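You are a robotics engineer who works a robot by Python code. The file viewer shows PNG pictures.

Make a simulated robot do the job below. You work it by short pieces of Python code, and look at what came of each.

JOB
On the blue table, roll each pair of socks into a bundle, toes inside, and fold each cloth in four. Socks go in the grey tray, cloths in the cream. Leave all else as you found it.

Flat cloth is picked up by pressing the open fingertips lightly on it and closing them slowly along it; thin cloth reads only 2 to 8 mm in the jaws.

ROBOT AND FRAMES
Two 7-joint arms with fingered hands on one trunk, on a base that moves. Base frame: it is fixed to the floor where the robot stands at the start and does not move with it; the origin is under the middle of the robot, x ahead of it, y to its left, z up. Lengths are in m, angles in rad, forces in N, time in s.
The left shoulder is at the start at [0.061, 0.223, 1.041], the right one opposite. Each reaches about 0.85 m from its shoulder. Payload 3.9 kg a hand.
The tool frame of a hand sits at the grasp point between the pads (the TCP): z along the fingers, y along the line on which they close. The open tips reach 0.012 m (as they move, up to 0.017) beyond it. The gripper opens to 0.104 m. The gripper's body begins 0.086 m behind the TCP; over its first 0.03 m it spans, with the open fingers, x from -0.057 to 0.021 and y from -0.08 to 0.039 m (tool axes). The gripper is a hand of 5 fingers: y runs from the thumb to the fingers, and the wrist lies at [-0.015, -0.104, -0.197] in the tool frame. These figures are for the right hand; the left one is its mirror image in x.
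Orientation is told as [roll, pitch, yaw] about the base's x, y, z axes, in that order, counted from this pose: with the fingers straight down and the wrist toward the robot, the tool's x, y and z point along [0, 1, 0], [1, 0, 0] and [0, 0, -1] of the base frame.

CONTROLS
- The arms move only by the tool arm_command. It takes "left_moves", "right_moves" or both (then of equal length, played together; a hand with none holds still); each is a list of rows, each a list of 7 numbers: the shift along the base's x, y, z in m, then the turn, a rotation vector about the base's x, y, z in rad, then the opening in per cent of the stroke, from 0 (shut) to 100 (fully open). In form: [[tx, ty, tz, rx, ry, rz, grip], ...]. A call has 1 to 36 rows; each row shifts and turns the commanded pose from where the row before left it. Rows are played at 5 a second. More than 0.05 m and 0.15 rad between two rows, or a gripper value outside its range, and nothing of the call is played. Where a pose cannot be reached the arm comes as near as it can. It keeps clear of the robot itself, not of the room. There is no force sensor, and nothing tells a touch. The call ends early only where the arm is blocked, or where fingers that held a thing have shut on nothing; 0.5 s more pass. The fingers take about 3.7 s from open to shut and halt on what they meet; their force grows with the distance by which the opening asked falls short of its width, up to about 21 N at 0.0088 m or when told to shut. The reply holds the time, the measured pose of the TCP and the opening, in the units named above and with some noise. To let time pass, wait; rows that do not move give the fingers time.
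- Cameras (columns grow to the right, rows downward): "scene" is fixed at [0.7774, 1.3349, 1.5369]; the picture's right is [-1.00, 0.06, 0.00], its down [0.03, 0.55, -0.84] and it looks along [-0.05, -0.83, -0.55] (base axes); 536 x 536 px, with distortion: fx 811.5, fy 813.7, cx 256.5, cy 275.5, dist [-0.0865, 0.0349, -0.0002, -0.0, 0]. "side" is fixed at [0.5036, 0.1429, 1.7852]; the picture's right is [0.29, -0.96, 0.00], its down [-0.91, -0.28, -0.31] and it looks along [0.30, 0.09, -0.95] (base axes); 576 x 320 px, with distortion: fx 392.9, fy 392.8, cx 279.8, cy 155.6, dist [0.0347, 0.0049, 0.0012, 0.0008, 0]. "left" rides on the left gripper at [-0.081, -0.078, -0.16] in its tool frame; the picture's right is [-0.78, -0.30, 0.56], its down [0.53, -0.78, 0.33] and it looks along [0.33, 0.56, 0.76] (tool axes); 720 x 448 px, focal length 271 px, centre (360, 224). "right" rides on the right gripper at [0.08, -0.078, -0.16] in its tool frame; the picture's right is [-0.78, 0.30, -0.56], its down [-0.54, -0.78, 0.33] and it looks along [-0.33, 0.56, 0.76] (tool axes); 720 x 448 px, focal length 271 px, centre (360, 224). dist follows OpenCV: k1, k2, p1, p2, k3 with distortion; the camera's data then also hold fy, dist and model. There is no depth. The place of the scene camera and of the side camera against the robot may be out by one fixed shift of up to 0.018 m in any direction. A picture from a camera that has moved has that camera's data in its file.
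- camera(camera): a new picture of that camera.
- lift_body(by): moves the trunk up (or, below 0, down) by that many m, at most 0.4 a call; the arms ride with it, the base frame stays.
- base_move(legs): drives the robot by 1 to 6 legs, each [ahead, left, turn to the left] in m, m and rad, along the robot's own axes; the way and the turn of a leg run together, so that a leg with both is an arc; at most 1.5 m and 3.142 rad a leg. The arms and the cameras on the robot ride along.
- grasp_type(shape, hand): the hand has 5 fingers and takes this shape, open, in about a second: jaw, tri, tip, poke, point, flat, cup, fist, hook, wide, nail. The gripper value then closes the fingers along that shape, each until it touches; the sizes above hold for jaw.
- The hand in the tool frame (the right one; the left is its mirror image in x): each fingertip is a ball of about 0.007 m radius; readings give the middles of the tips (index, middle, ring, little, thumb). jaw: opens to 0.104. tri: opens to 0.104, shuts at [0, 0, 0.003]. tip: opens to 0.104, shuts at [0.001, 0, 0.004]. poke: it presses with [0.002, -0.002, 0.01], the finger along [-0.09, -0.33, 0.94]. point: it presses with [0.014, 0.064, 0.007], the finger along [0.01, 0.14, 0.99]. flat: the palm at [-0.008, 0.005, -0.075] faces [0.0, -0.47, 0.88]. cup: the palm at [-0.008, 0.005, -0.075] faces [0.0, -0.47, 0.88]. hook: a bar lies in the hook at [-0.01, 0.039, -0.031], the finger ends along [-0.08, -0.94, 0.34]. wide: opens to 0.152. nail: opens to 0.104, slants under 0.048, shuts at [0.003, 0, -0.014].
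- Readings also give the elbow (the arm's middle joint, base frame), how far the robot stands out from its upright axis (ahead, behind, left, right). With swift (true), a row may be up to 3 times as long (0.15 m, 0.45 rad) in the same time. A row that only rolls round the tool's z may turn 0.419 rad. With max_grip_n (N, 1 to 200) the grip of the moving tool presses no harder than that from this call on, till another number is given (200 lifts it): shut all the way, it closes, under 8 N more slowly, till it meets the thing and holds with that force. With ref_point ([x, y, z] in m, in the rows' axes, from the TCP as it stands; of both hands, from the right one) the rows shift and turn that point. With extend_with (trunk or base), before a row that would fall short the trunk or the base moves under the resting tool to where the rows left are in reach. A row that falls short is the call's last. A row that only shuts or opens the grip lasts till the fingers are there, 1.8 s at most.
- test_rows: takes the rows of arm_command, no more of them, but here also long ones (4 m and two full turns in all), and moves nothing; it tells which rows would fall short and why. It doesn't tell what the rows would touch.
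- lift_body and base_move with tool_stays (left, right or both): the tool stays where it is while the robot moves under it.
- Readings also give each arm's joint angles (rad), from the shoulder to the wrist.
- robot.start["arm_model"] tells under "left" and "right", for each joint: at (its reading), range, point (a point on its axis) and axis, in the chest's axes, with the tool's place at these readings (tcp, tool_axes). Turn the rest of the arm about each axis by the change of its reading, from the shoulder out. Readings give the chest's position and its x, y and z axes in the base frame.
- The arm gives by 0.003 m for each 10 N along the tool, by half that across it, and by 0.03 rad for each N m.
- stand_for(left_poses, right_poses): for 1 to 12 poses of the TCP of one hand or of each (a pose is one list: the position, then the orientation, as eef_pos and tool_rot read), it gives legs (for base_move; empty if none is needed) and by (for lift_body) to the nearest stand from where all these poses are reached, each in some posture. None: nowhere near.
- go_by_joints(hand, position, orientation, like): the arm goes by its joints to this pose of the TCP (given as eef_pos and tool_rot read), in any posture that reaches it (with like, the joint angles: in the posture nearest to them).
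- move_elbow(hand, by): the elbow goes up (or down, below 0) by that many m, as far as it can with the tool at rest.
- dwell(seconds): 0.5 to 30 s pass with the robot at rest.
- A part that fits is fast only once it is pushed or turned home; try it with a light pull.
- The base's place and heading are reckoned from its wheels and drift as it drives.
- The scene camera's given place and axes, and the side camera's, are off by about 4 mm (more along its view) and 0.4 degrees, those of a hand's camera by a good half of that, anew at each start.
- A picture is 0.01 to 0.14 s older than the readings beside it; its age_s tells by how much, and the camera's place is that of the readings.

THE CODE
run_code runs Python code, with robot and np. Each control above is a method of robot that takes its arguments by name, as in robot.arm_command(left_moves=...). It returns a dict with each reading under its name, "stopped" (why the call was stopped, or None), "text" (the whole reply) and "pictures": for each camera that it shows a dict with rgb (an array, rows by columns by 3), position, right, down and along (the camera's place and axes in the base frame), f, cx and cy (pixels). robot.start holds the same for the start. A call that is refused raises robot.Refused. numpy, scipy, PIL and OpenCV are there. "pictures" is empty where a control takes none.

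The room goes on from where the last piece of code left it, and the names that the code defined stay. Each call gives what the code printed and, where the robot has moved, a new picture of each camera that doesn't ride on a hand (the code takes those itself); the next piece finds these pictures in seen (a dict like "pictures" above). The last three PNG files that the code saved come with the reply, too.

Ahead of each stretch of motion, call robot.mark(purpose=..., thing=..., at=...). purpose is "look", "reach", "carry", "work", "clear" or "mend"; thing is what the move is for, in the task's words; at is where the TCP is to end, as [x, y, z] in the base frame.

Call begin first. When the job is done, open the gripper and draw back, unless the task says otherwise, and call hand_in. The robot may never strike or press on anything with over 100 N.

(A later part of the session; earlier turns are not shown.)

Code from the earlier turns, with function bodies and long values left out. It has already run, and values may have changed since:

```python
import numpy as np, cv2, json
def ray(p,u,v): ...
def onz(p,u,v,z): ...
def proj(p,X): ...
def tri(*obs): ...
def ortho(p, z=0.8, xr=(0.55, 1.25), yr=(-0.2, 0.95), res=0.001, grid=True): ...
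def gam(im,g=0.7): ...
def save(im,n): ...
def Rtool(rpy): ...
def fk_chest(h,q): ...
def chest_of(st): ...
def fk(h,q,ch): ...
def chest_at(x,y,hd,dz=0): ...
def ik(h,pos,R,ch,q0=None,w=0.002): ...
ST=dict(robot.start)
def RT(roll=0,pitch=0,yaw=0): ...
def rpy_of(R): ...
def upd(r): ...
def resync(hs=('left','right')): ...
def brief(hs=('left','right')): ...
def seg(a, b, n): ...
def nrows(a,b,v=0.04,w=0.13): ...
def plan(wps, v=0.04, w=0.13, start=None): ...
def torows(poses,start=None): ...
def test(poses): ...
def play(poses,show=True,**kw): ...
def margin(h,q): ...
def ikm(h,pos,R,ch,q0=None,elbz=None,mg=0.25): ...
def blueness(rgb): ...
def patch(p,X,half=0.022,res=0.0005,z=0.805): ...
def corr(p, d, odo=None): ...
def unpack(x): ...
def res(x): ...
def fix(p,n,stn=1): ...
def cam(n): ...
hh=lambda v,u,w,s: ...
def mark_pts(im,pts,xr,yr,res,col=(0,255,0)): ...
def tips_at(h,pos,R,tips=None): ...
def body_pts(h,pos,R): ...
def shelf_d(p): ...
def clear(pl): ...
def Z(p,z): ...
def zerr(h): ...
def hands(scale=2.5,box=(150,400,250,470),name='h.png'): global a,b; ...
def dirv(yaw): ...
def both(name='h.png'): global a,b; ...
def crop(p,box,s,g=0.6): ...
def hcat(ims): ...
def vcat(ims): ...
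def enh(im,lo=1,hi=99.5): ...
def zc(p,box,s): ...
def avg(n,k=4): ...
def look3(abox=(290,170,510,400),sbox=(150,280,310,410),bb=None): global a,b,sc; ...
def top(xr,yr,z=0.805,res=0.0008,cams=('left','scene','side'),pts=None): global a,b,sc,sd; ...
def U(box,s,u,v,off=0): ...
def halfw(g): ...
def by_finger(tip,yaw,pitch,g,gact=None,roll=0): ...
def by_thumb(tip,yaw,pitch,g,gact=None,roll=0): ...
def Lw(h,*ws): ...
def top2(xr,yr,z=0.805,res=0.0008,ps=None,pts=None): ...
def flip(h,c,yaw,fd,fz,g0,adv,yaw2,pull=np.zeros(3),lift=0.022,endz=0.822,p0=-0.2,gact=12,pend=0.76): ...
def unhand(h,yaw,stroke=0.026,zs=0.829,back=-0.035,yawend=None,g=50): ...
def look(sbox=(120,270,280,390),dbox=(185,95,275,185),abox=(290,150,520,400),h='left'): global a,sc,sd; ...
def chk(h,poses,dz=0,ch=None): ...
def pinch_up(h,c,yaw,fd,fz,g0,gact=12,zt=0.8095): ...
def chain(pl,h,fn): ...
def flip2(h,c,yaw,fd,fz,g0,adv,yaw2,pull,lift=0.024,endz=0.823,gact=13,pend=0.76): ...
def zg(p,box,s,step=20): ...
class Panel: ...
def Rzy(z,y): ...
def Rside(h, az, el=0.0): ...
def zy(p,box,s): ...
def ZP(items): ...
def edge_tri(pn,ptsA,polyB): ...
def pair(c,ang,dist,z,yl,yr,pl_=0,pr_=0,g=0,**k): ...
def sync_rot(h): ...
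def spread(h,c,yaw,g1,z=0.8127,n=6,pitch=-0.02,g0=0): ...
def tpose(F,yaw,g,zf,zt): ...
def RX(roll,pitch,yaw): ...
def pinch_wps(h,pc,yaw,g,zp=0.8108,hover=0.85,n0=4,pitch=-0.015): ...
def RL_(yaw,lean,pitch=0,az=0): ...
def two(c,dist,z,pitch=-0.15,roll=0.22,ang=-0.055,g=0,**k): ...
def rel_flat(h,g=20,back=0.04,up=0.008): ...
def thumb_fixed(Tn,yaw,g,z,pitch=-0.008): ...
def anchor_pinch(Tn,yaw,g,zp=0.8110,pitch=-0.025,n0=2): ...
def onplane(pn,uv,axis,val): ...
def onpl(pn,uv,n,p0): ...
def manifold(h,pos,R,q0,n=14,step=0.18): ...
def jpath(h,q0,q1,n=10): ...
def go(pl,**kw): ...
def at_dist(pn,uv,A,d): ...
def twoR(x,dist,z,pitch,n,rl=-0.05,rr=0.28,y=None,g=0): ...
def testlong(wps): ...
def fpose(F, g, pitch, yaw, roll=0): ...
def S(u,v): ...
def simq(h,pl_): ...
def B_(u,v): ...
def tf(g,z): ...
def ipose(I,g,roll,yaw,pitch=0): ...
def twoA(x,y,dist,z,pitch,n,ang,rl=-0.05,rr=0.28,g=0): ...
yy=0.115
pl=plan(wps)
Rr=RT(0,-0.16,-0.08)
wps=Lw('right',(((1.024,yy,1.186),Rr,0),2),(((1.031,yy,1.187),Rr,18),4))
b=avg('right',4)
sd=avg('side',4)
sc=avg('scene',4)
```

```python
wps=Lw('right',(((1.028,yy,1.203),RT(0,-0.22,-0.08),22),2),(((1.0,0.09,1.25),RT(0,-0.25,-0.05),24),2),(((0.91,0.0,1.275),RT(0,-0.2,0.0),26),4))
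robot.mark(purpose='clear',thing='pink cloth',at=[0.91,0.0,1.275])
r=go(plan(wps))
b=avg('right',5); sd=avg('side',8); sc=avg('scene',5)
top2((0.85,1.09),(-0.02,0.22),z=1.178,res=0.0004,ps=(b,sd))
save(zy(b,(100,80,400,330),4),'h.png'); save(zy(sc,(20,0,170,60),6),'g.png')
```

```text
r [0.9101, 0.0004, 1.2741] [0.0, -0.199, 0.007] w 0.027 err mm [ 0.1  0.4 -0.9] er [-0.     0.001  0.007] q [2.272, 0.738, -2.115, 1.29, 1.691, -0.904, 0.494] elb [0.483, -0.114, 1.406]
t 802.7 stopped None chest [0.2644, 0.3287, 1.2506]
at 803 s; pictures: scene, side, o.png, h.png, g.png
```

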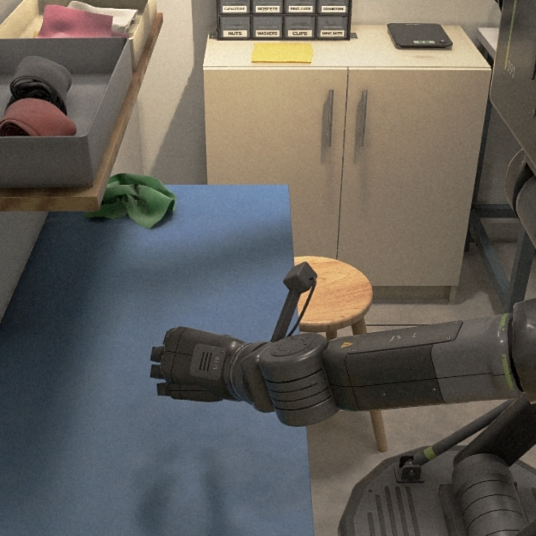

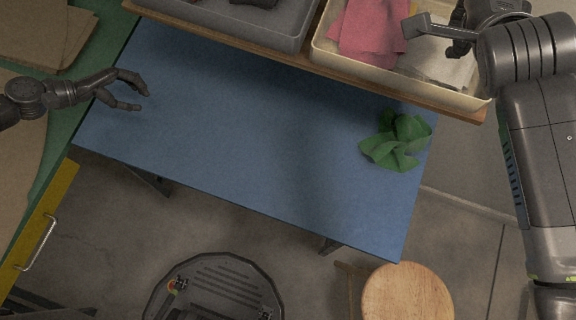

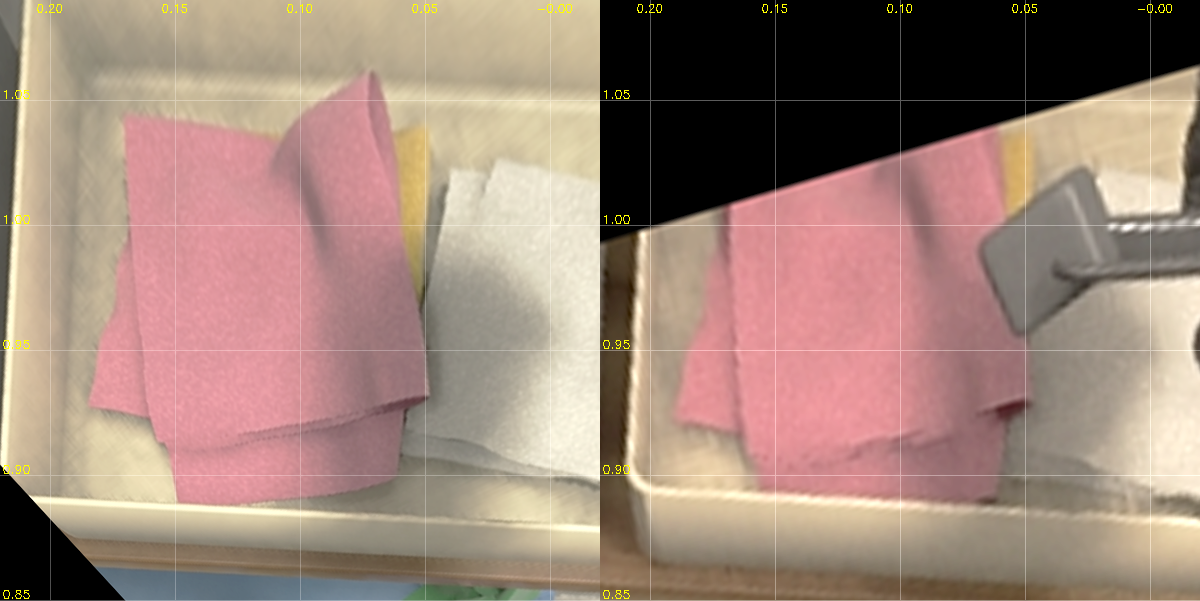

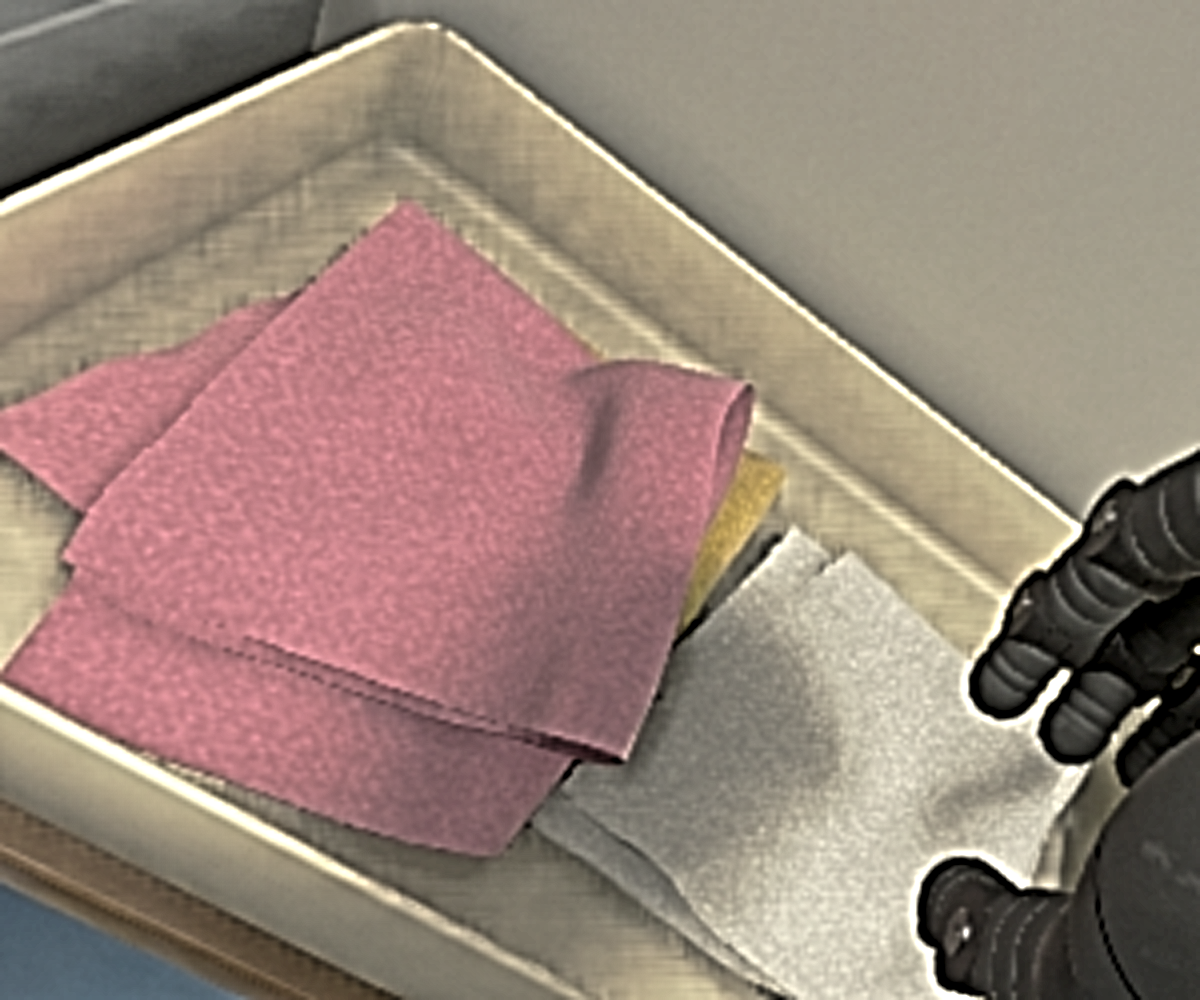

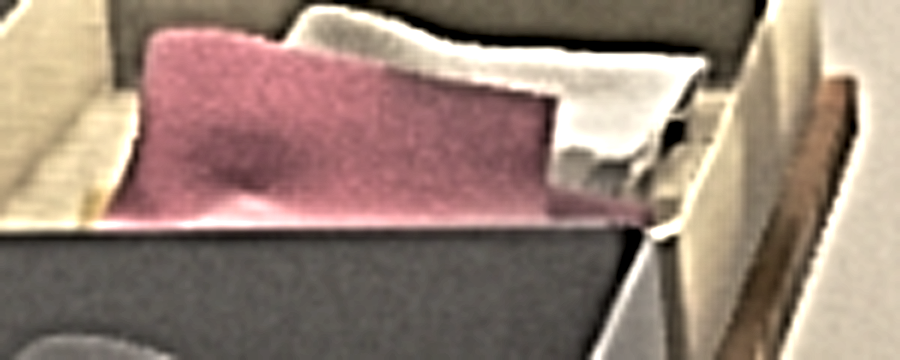

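```python
print('pink raised',tri((b,100+750/4,80+385/4),(sc,20+170/6,32/6)))
zp=ZP([(b,(230,130,480,380),3),(sc,(20,0,170,60),5)])
a=avg('left',8); sd=avg('side',10); sc=avg('scene',8)
zg=Panel([(sd,(350,100,445,180),8),(sc,(80,165,185,235),7)]); save(hcat([zy(sd,(350,100,445,180),8),zy(sc,(80,165,185,235),7)]),'g.png')
save(zy(a,(515,140,625,220),8),'l.png')
```

```text
pink raised (array([1.0218, 0.0723, 1.2117]), [0.0021, 0.0021])
at 803 s; pictures: h.png, g.png, l.png
```

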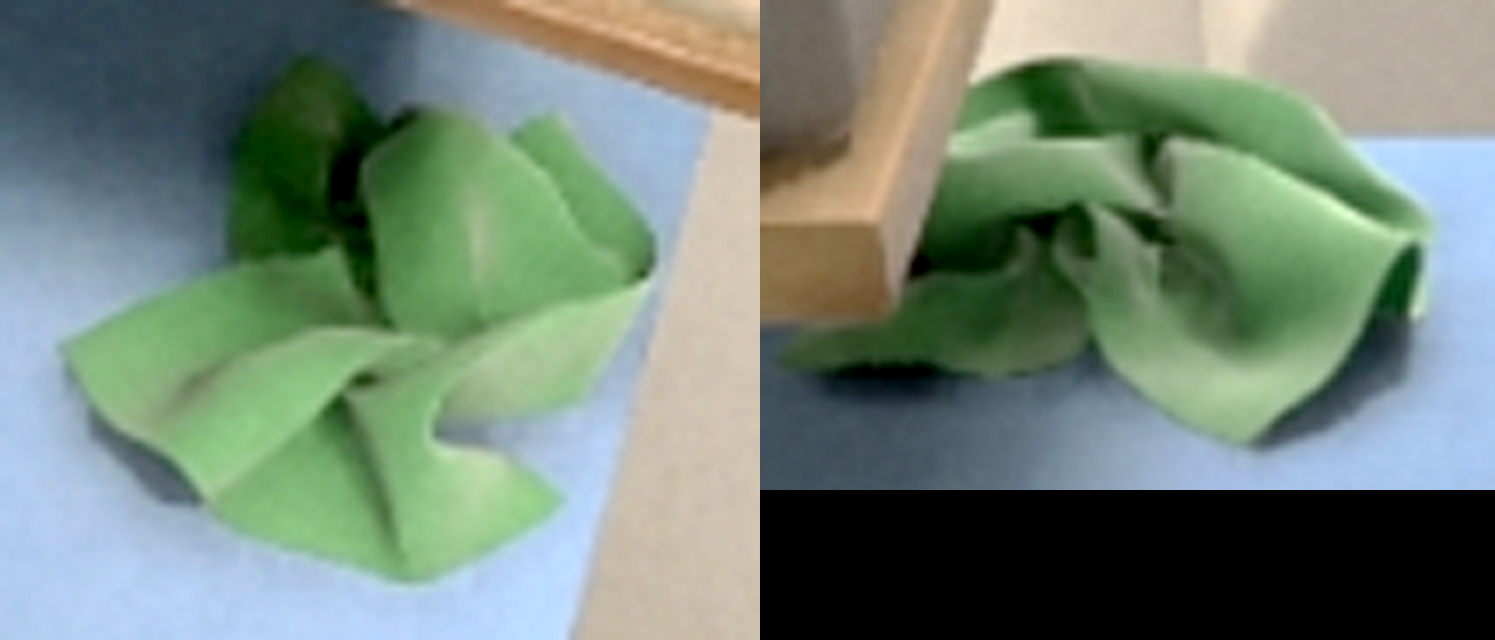

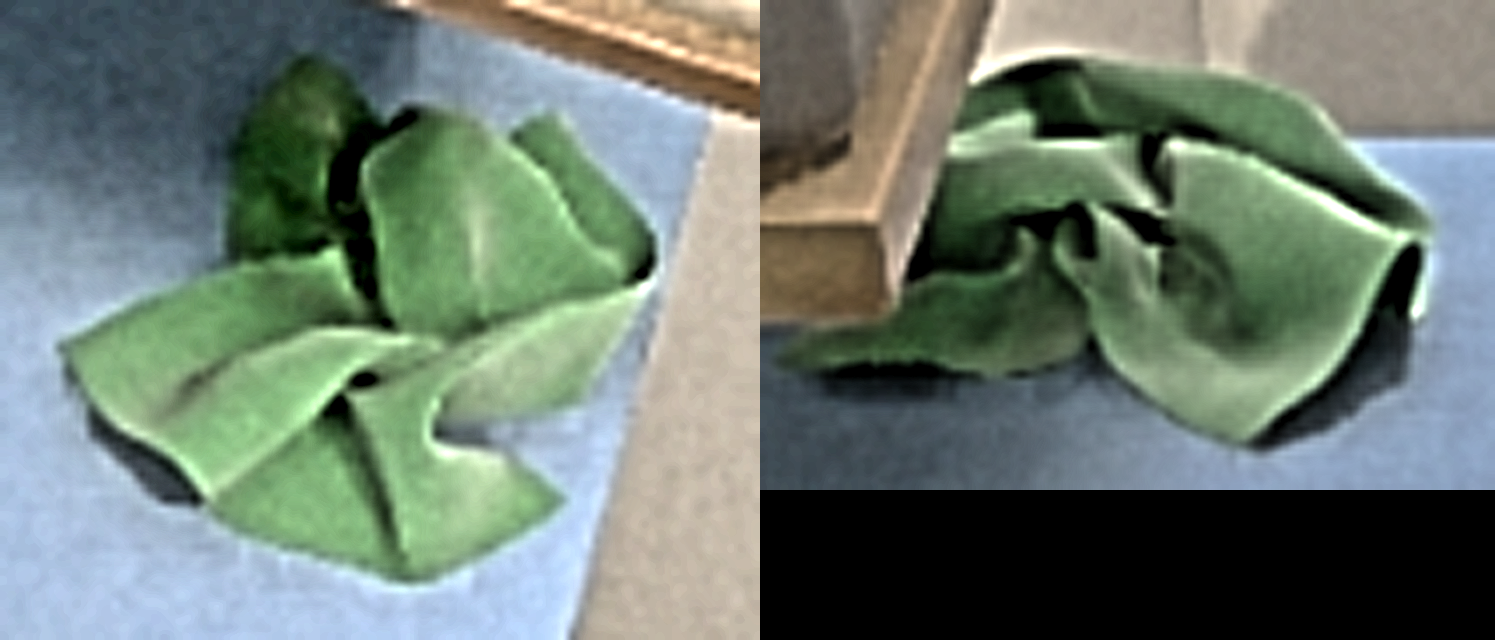

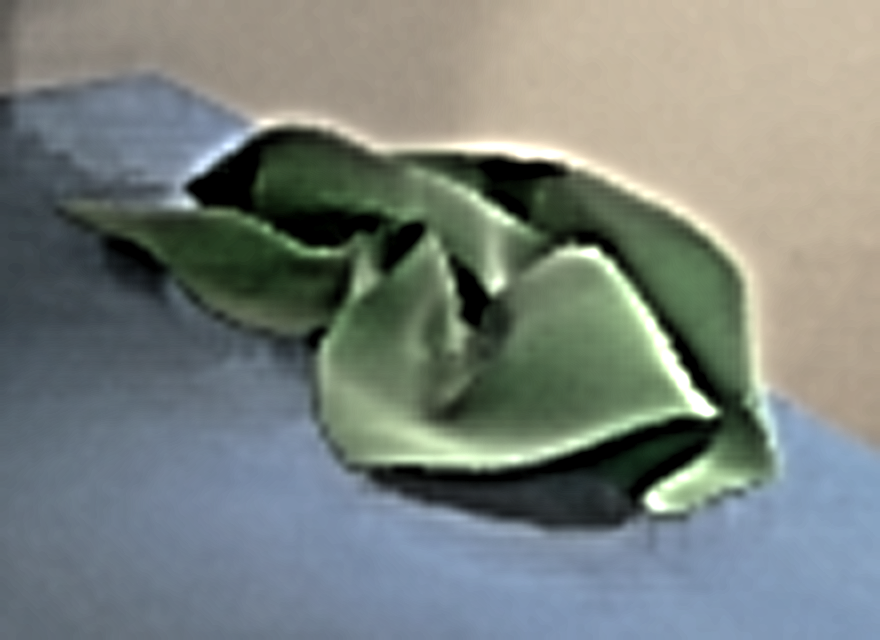

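```python
b=avg('right',8); sc=avg('scene',10)
zp=ZP([(b,(90,170,300,310),5),(sc,(30,0,145,45),7)])
```

```text
at 803 s; pictures: h.png
```

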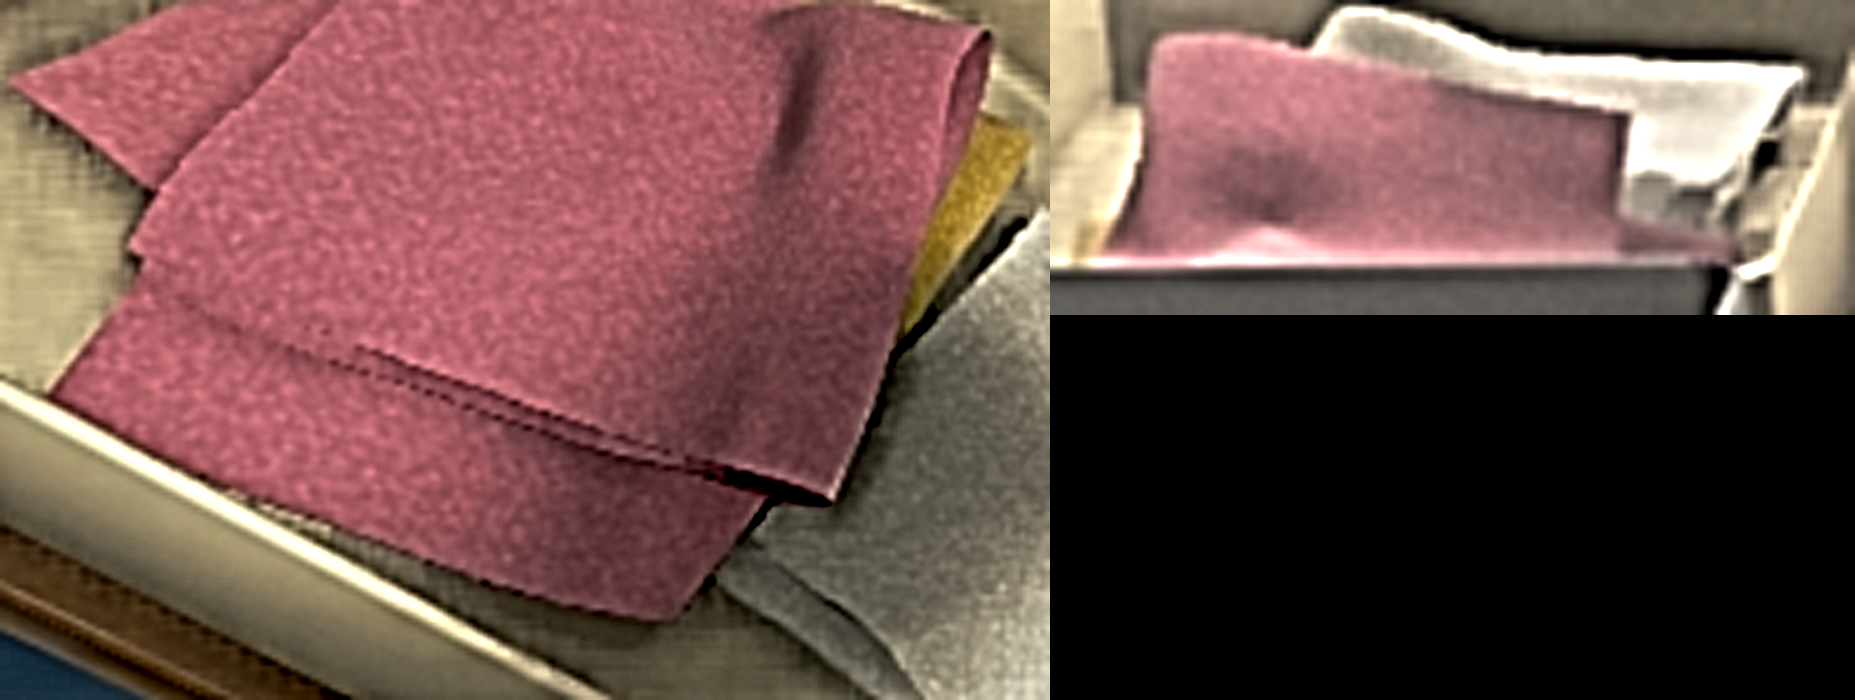

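```python
print('hem right',zp.tri((833,502),(1630,115)))
edge_tri(zp,[(780,483),(720,465),(650,442),(560,412)],[(1630,115),(1622,170),(1618,220),(1620,260)])
print('lower right',zp.tri((675,620),(1740,240)))
edge_tri(zp,[(765,505),(720,562)],[(1740,240),(1690,232),(1625,220)])
sd=avg('side',10)
zq=ZP([(b,(90,170,300,310),5),(sd,(322,15,412,80),10)])
```

```text
hem right (array([0.9274, 0.0492, 1.1852]), [0.0004, 0.0004])
(780, 483) [1628.  129.] (array([0.9266, 0.0587, 1.1846]), [0.0, 0.0])
(720, 465) [1622.  170.] (array([0.9275, 0.0686, 1.1782]), [0.0, 0.0])
(650, 442) [1619.  205.] (array([0.9274, 0.0805, 1.1738]), [0.0, 0.0])
(560, 412) [1619.  242.] (array([0.9263, 0.0955, 1.1701]), [0.0, 0.0])
lower right (array([0.9051, 0.0598, 1.1599]), [0.0016, 0.0016])
(765, 505) [1625.  220.] (array([0.9304, 0.0572, 1.1643]), [0.0013, 0.0013])
(720, 562) [1671.  228.] (array([0.919 , 0.0585, 1.1619]), [0.0001, 0.0001])
at 803 s; pictures: h.png
```

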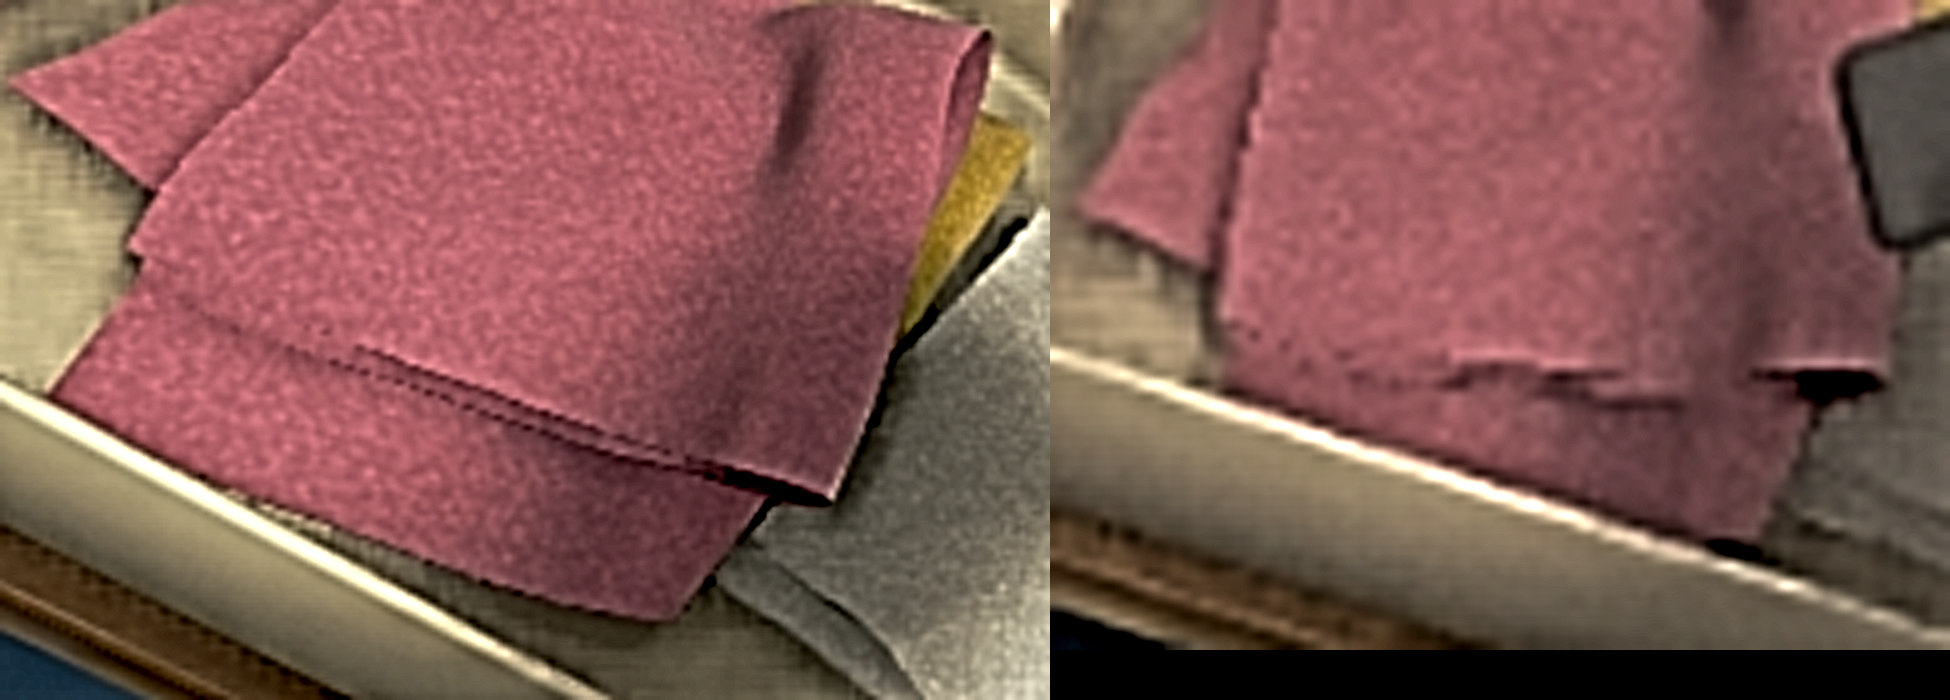

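```python
print('far-outer',zq.tri((10,80),(1078,212)),[zq.z((10,80),z).round(3) for z in (1.152,1.16)])
print('top-left',zq.tri((128,245),(1215,320)),[zq.z((128,245),z).round(3) for z in (1.162,1.168)])
print('far-inner edge',[zq.z(uv,1.154).round(3) for uv in [(50,398),(230,492),(450,575)]])
print('hem',[zq.z(uv,1.169).round(3) for uv in [(250,318),(360,345),(460,378),(560,412)]])
print('apex left',[onz(b,100+405/4,80+200/4,z).round(3) for z in (1.17,1.18)], 'yellow far right',onz(b,100+782/4,80+463/4,1.165).round(3))
print('white raised',tri((sc,30+(1345-1050)/7,8/7),(b,*[0,0])) if False else '')
save(zy(b,(280,180,480,380),4),'g.png')
```

```text
far-outer (array([0.9365, 0.192 , 1.1594]), [0.0013, 0.0013]) [array([0.942, 0.196, 1.152]), array([0.938, 0.193, 1.16 ])]
top-left (array([0.9216, 0.1625, 1.1592]), [0.001, 0.001]) [array([0.921, 0.162, 1.162]), array([0.918, 0.16 , 1.168])]
far-inner edge [array([0.898, 0.155, 1.154]), array([0.897, 0.128, 1.154]), array([0.9  , 0.094, 1.154])]
hem [array([0.916, 0.141, 1.169]), array([0.921, 0.126, 1.169]), array([0.924, 0.111, 1.169]), array([0.927, 0.096, 1.169])]
apex left [array([1.051, 0.173, 1.17 ]), array([1.041, 0.169, 1.18 ])] yellow far right [1.054 0.049 1.165]
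white raised
at 803 s; pictures: g.png
```

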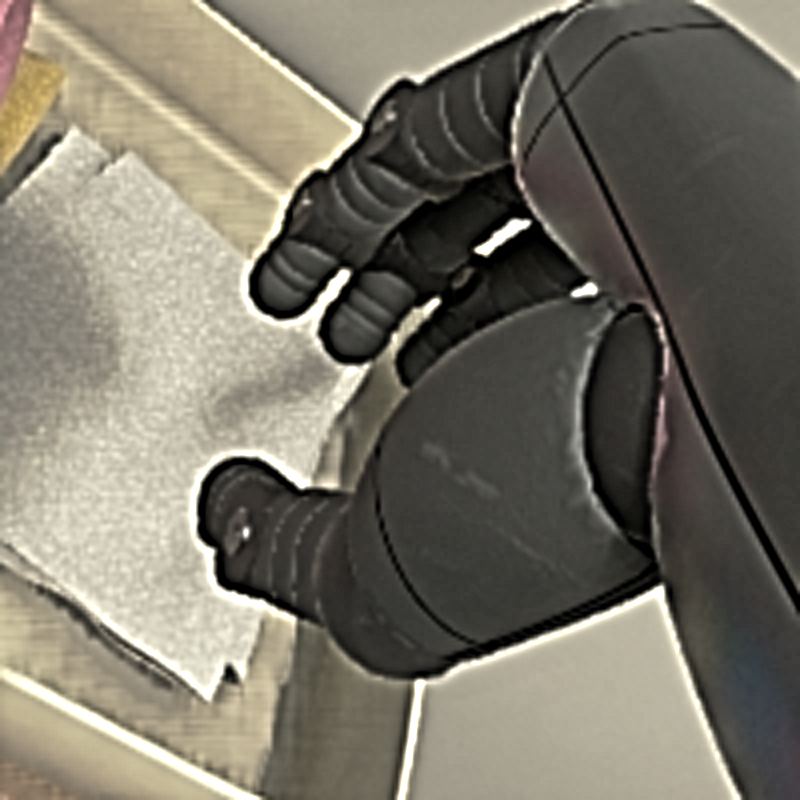

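```python
def tpose(Tc,g,pitch,yaw,roll=0):
    R=RT(roll,pitch,yaw); return (np.array(Tc)-R@np.array([0,-halfw(g),0.003]),R,g)
wps=Lw('right',(tpose((0.912,0.055,1.225),26,-0.26,0.0),3),(tpose((0.914,0.062,1.19),26,-0.28,0.0),2),(tpose((0.917,0.062,1.1755),26,-0.28,0.0),2),(tpose((0.925,0.062,1.1755),26,-0.28,0.0),1))
pl=plan(wps)
robot.mark(purpose='mend',thing='pink cloth hem',at=list(pl['right'][-1][0]))
r=go(pl)
b=avg('right',4); sc=avg('scene',5)
zp=ZP([(b,(250,200,450,380),5),(sc,(30,0,160,50),6)])
```

```text
r [0.9442, 0.0628, 1.1825] [-0.002, -0.274, 0.005] w 0.027 err mm [-0.   0.8 -1.7] er [-0.002  0.006  0.004] q [2.103, 0.658, -2.14, 1.398, 1.342, -0.71, 0.894] elb [0.521, -0.094, 1.377]
t 804.6 stopped None chest [0.265, 0.3292, 1.2501]
at 805 s; pictures: scene, side, h.png
```

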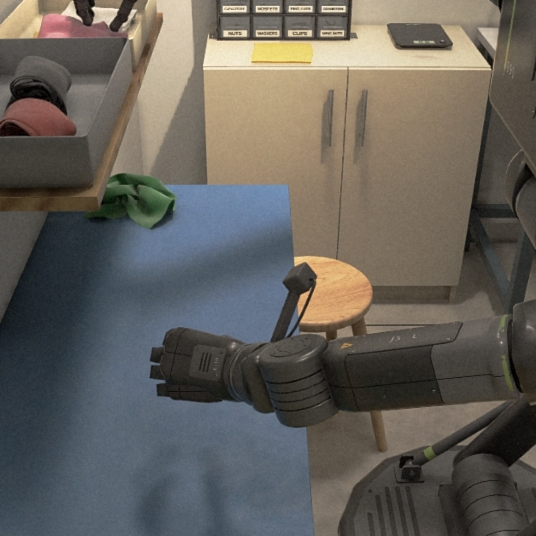

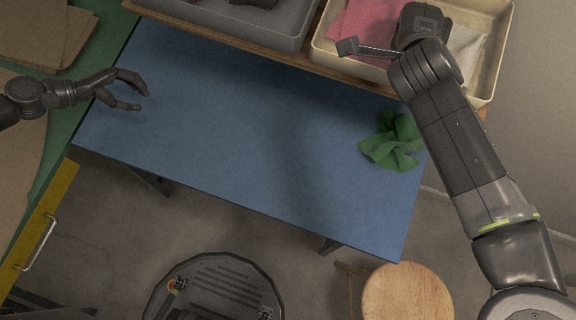

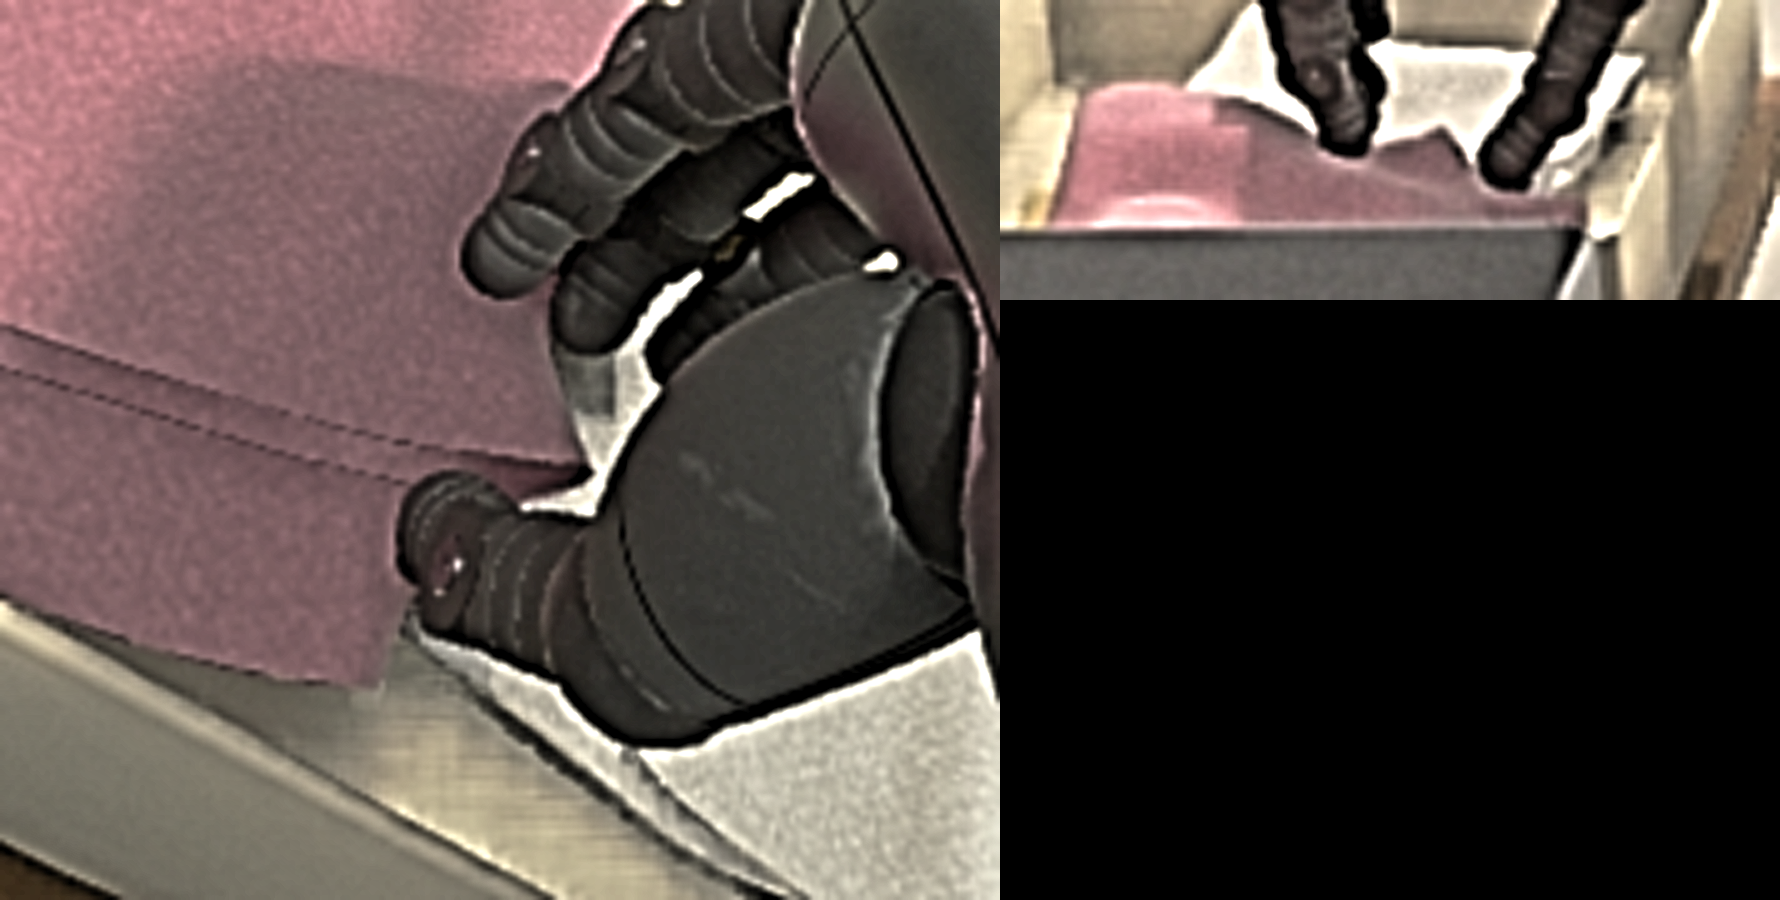

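```python
print(zp.tri((590,468),(1442,128)))
edge_tri(zp,[(520,462),(450,450),(380,432)],[(1442,128),(1458,150),(1470,175),(1480,200)])
print([zp.z(uv,z).round(4) for uv,z in [((410,485),1.168),((410,485),1.172),((520,500),1.172),((410,440),1.172)]])
print('thumb',zp.tri((450,520),(1507,160)),'index',zp.tri((505,250),(1345,128)))
```

```text
(array([0.9432, 0.0444, 1.1768]), [0.0006, 0.0006])
(520, 462) [1451.  141.] (array([0.939 , 0.0557, 1.176 ]), [0.0001, 0.0001])
(450, 450) [1462.  157.] (array([0.9355, 0.0666, 1.1748]), [0.0, 0.0])
(380, 432) [1468.  171.] (array([0.9327, 0.0774, 1.1743]), [0.0, 0.0])
[array([0.9321, 0.0678, 1.168 ]), array([0.9293, 0.0698, 1.172 ]), array([0.9362, 0.0521, 1.172 ]), array([0.9357, 0.0716, 1.172 ])]
thumb (array([0.925 , 0.064 , 1.1738]), [0.0011, 0.0011]) index (array([0.9643, 0.0707, 1.1846]), [0.0003, 0.0003])
at 805 s; pictures: none, as the robot has not moved
```

```python
wps=Lw('right',(tpose((0.925,0.061,1.1735),24,-0.45,0.0),2),(tpose((0.937,0.061,1.174),22,-0.45,0.0),2),(tpose((0.941,0.061,1.176),0,-0.42,0.0),6),(tpose((0.941,0.061,1.176),0,-0.42,0.0),1),(tpose((0.947,0.066,1.215),0,-0.35,0.0),3))
pl=plan(wps)
robot.mark(purpose='mend',thing='pink cloth hem',at=list(pl['right'][-1][0]))
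r=go(pl)
b=avg('right',4); sc=avg('scene',5)
zp=ZP([(b,(170,150,470,420),3),(sc,(30,0,160,50),6)])
```

```text
r [0.9526, 0.0666, 1.2193] [0.002, -0.349, 0.002] w 0.0054 err mm [-0.4  0.6 -1.1] er [0.002 0.001 0.003] q [2.112, 0.663, -2.072, 1.389, 1.281, -0.73, 0.911] elb [0.519, -0.095, 1.38]
t 807.9 stopped None chest [0.2647, 0.3293, 1.2499]
at 808 s; pictures: scene, side, h.png
```

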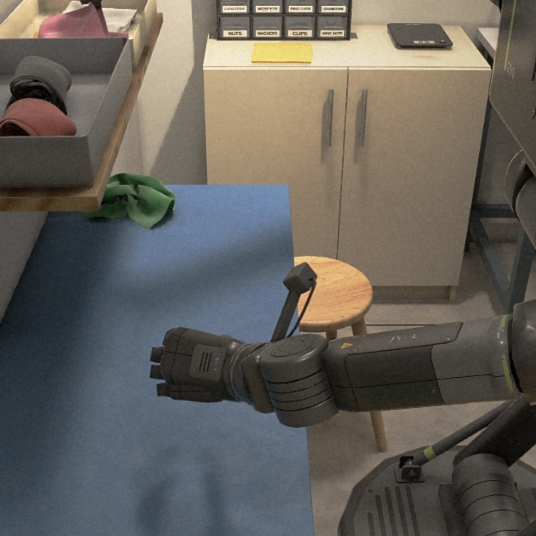

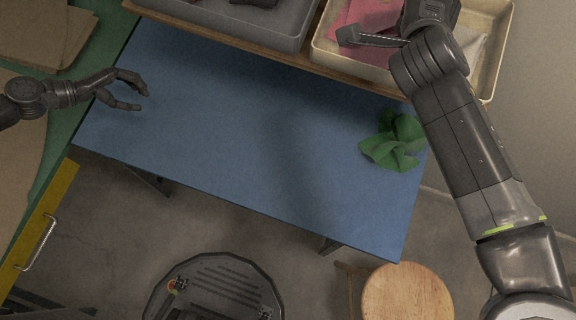

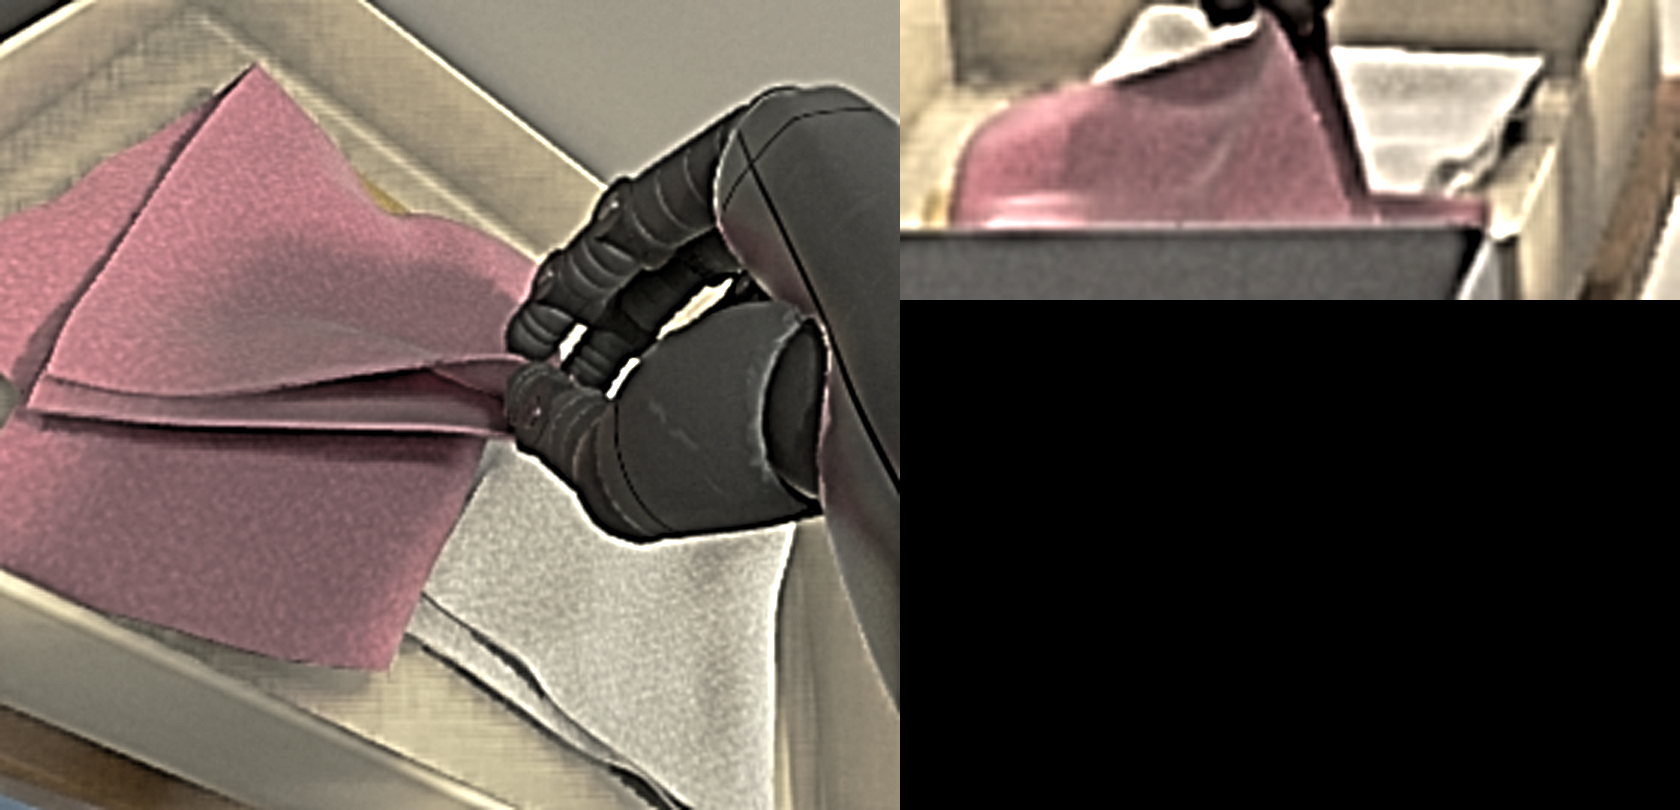

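```python
wps=Lw('right',(((0.995,0.08,1.28),RT(0,-0.38,0.0),0),3),(((0.99,0.10,1.36),RT(0,-0.42,0.0),0),3),(((0.955,0.115,1.435),RT(0,-0.45,0.0),0),3),(((0.88,0.135,1.465),RT(0,-0.42,0.0),0),3),(((0.79,0.18,1.42),RT(0.05,-0.35,0.0),0),3),(((0.765,0.24,1.28),RT(0.15,-0.22,0.0),0),4),(((0.765,0.28,1.12),RT(0.3,-0.1,0.0),0),5))
pl=plan(wps); ch=chest_of(ST); print(simq('right',pl['right'])[::4])
robot.mark(purpose='mend',thing='pink cloth',at=[0.765,0.28,1.12])
r=go(pl)
for i in range(8): cam('right')
b=avg('right',2); sc=avg('scene',2); a=avg('left',2); sd=avg('side',2)
zp=ZP([(b,(200,200,420,400),3),(sc,(165,70,285,300),3),(a,(560,0,720,260),3)])
```

```text
[array([ 2.11,  0.61, -2.05,  1.29,  1.35, -0.74,  0.84]), array([ 2.14,  0.45, -1.95,  1.  ,  1.51, -0.83,  0.62]), array([ 2.29,  0.4 , -1.89,  0.95,  1.58, -0.97,  0.57]), array([ 2.49,  0.53, -1.89,  1.36,  1.58, -1.14,  0.82]), array([ 2.5 ,  0.61, -1.91,  1.79,  1.54, -1.13,  1.22]), array([ 2.31,  0.58, -1.99,  1.99,  1.32, -0.99,  1.57])]
r [0.7642, 0.282, 1.1194] [0.3, -0.099, 0.002] w 0.0059 err mm [-0.8  2.  -0.6] er [-0.     0.001  0.002] q [2.126, 0.531, -2.07, 2.033, 1.073, -0.862, 1.817] elb [0.538, -0.059, 1.395]
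t 813.5 stopped None chest [0.2641, 0.33, 1.2498]
at 816 s; pictures: scene, side, h.png
```

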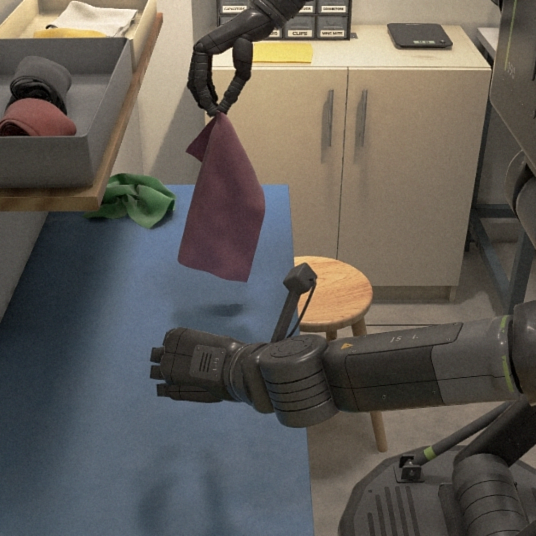

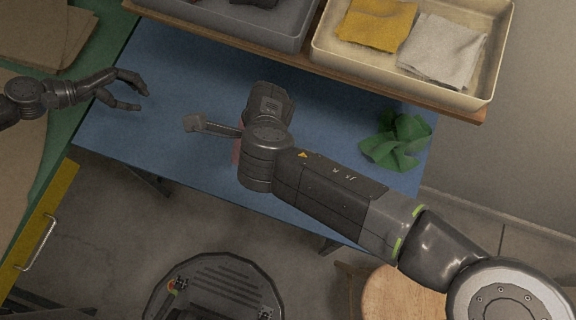

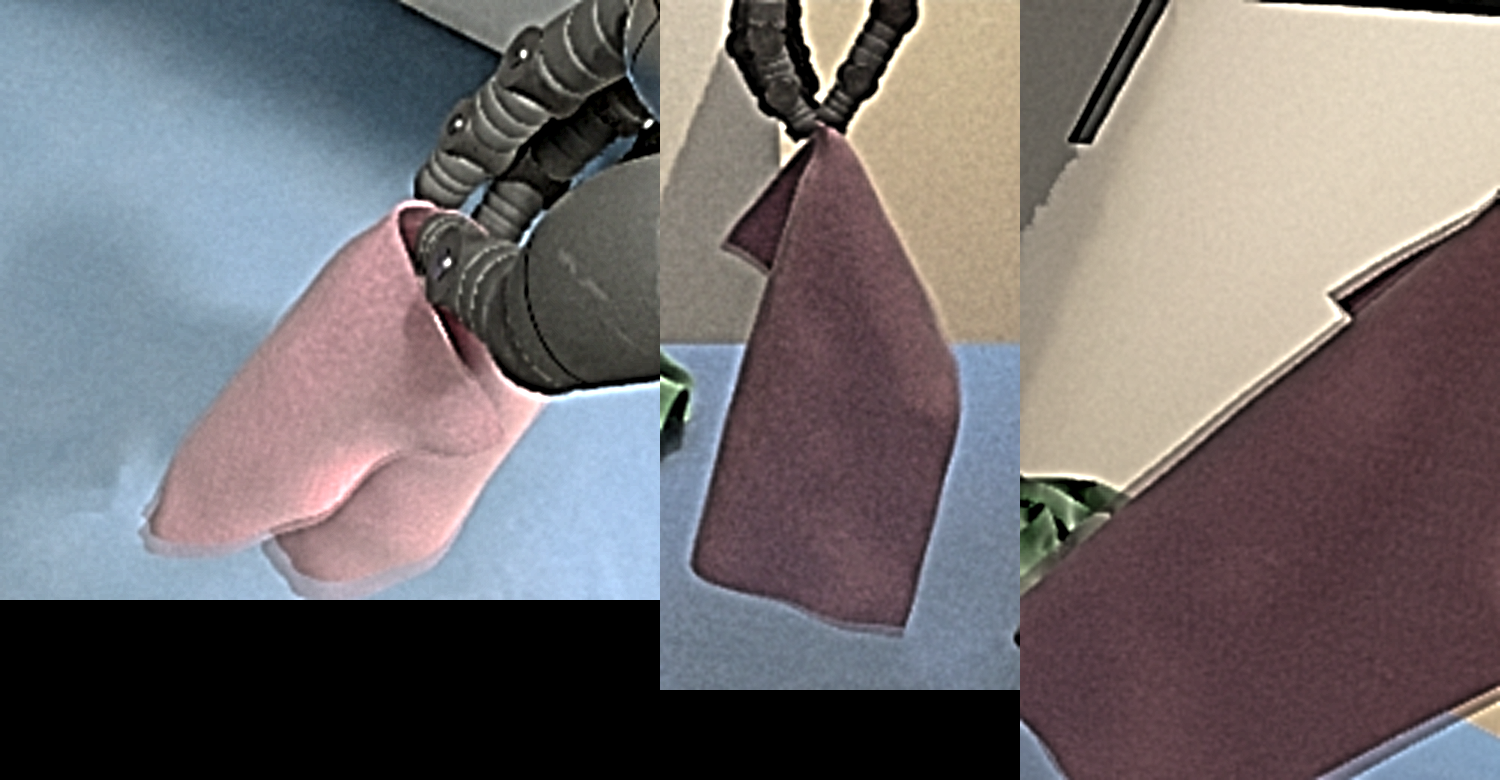

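```python
b=avg('right',4); sc=avg('scene',4); a=avg('left',3); sd=avg('side',6)
zp=ZP([(b,(230,240,400,410),5),(sc,(170,100,275,295),4)])
save(zy(a,(580,20,720,260),4),'l.png')
top2((0.86,1.09),(-0.11,0.22),z=1.163,res=0.0005,ps=(sd,))
```

```text
at 819 s; pictures: h.png, l.png, o.png
```

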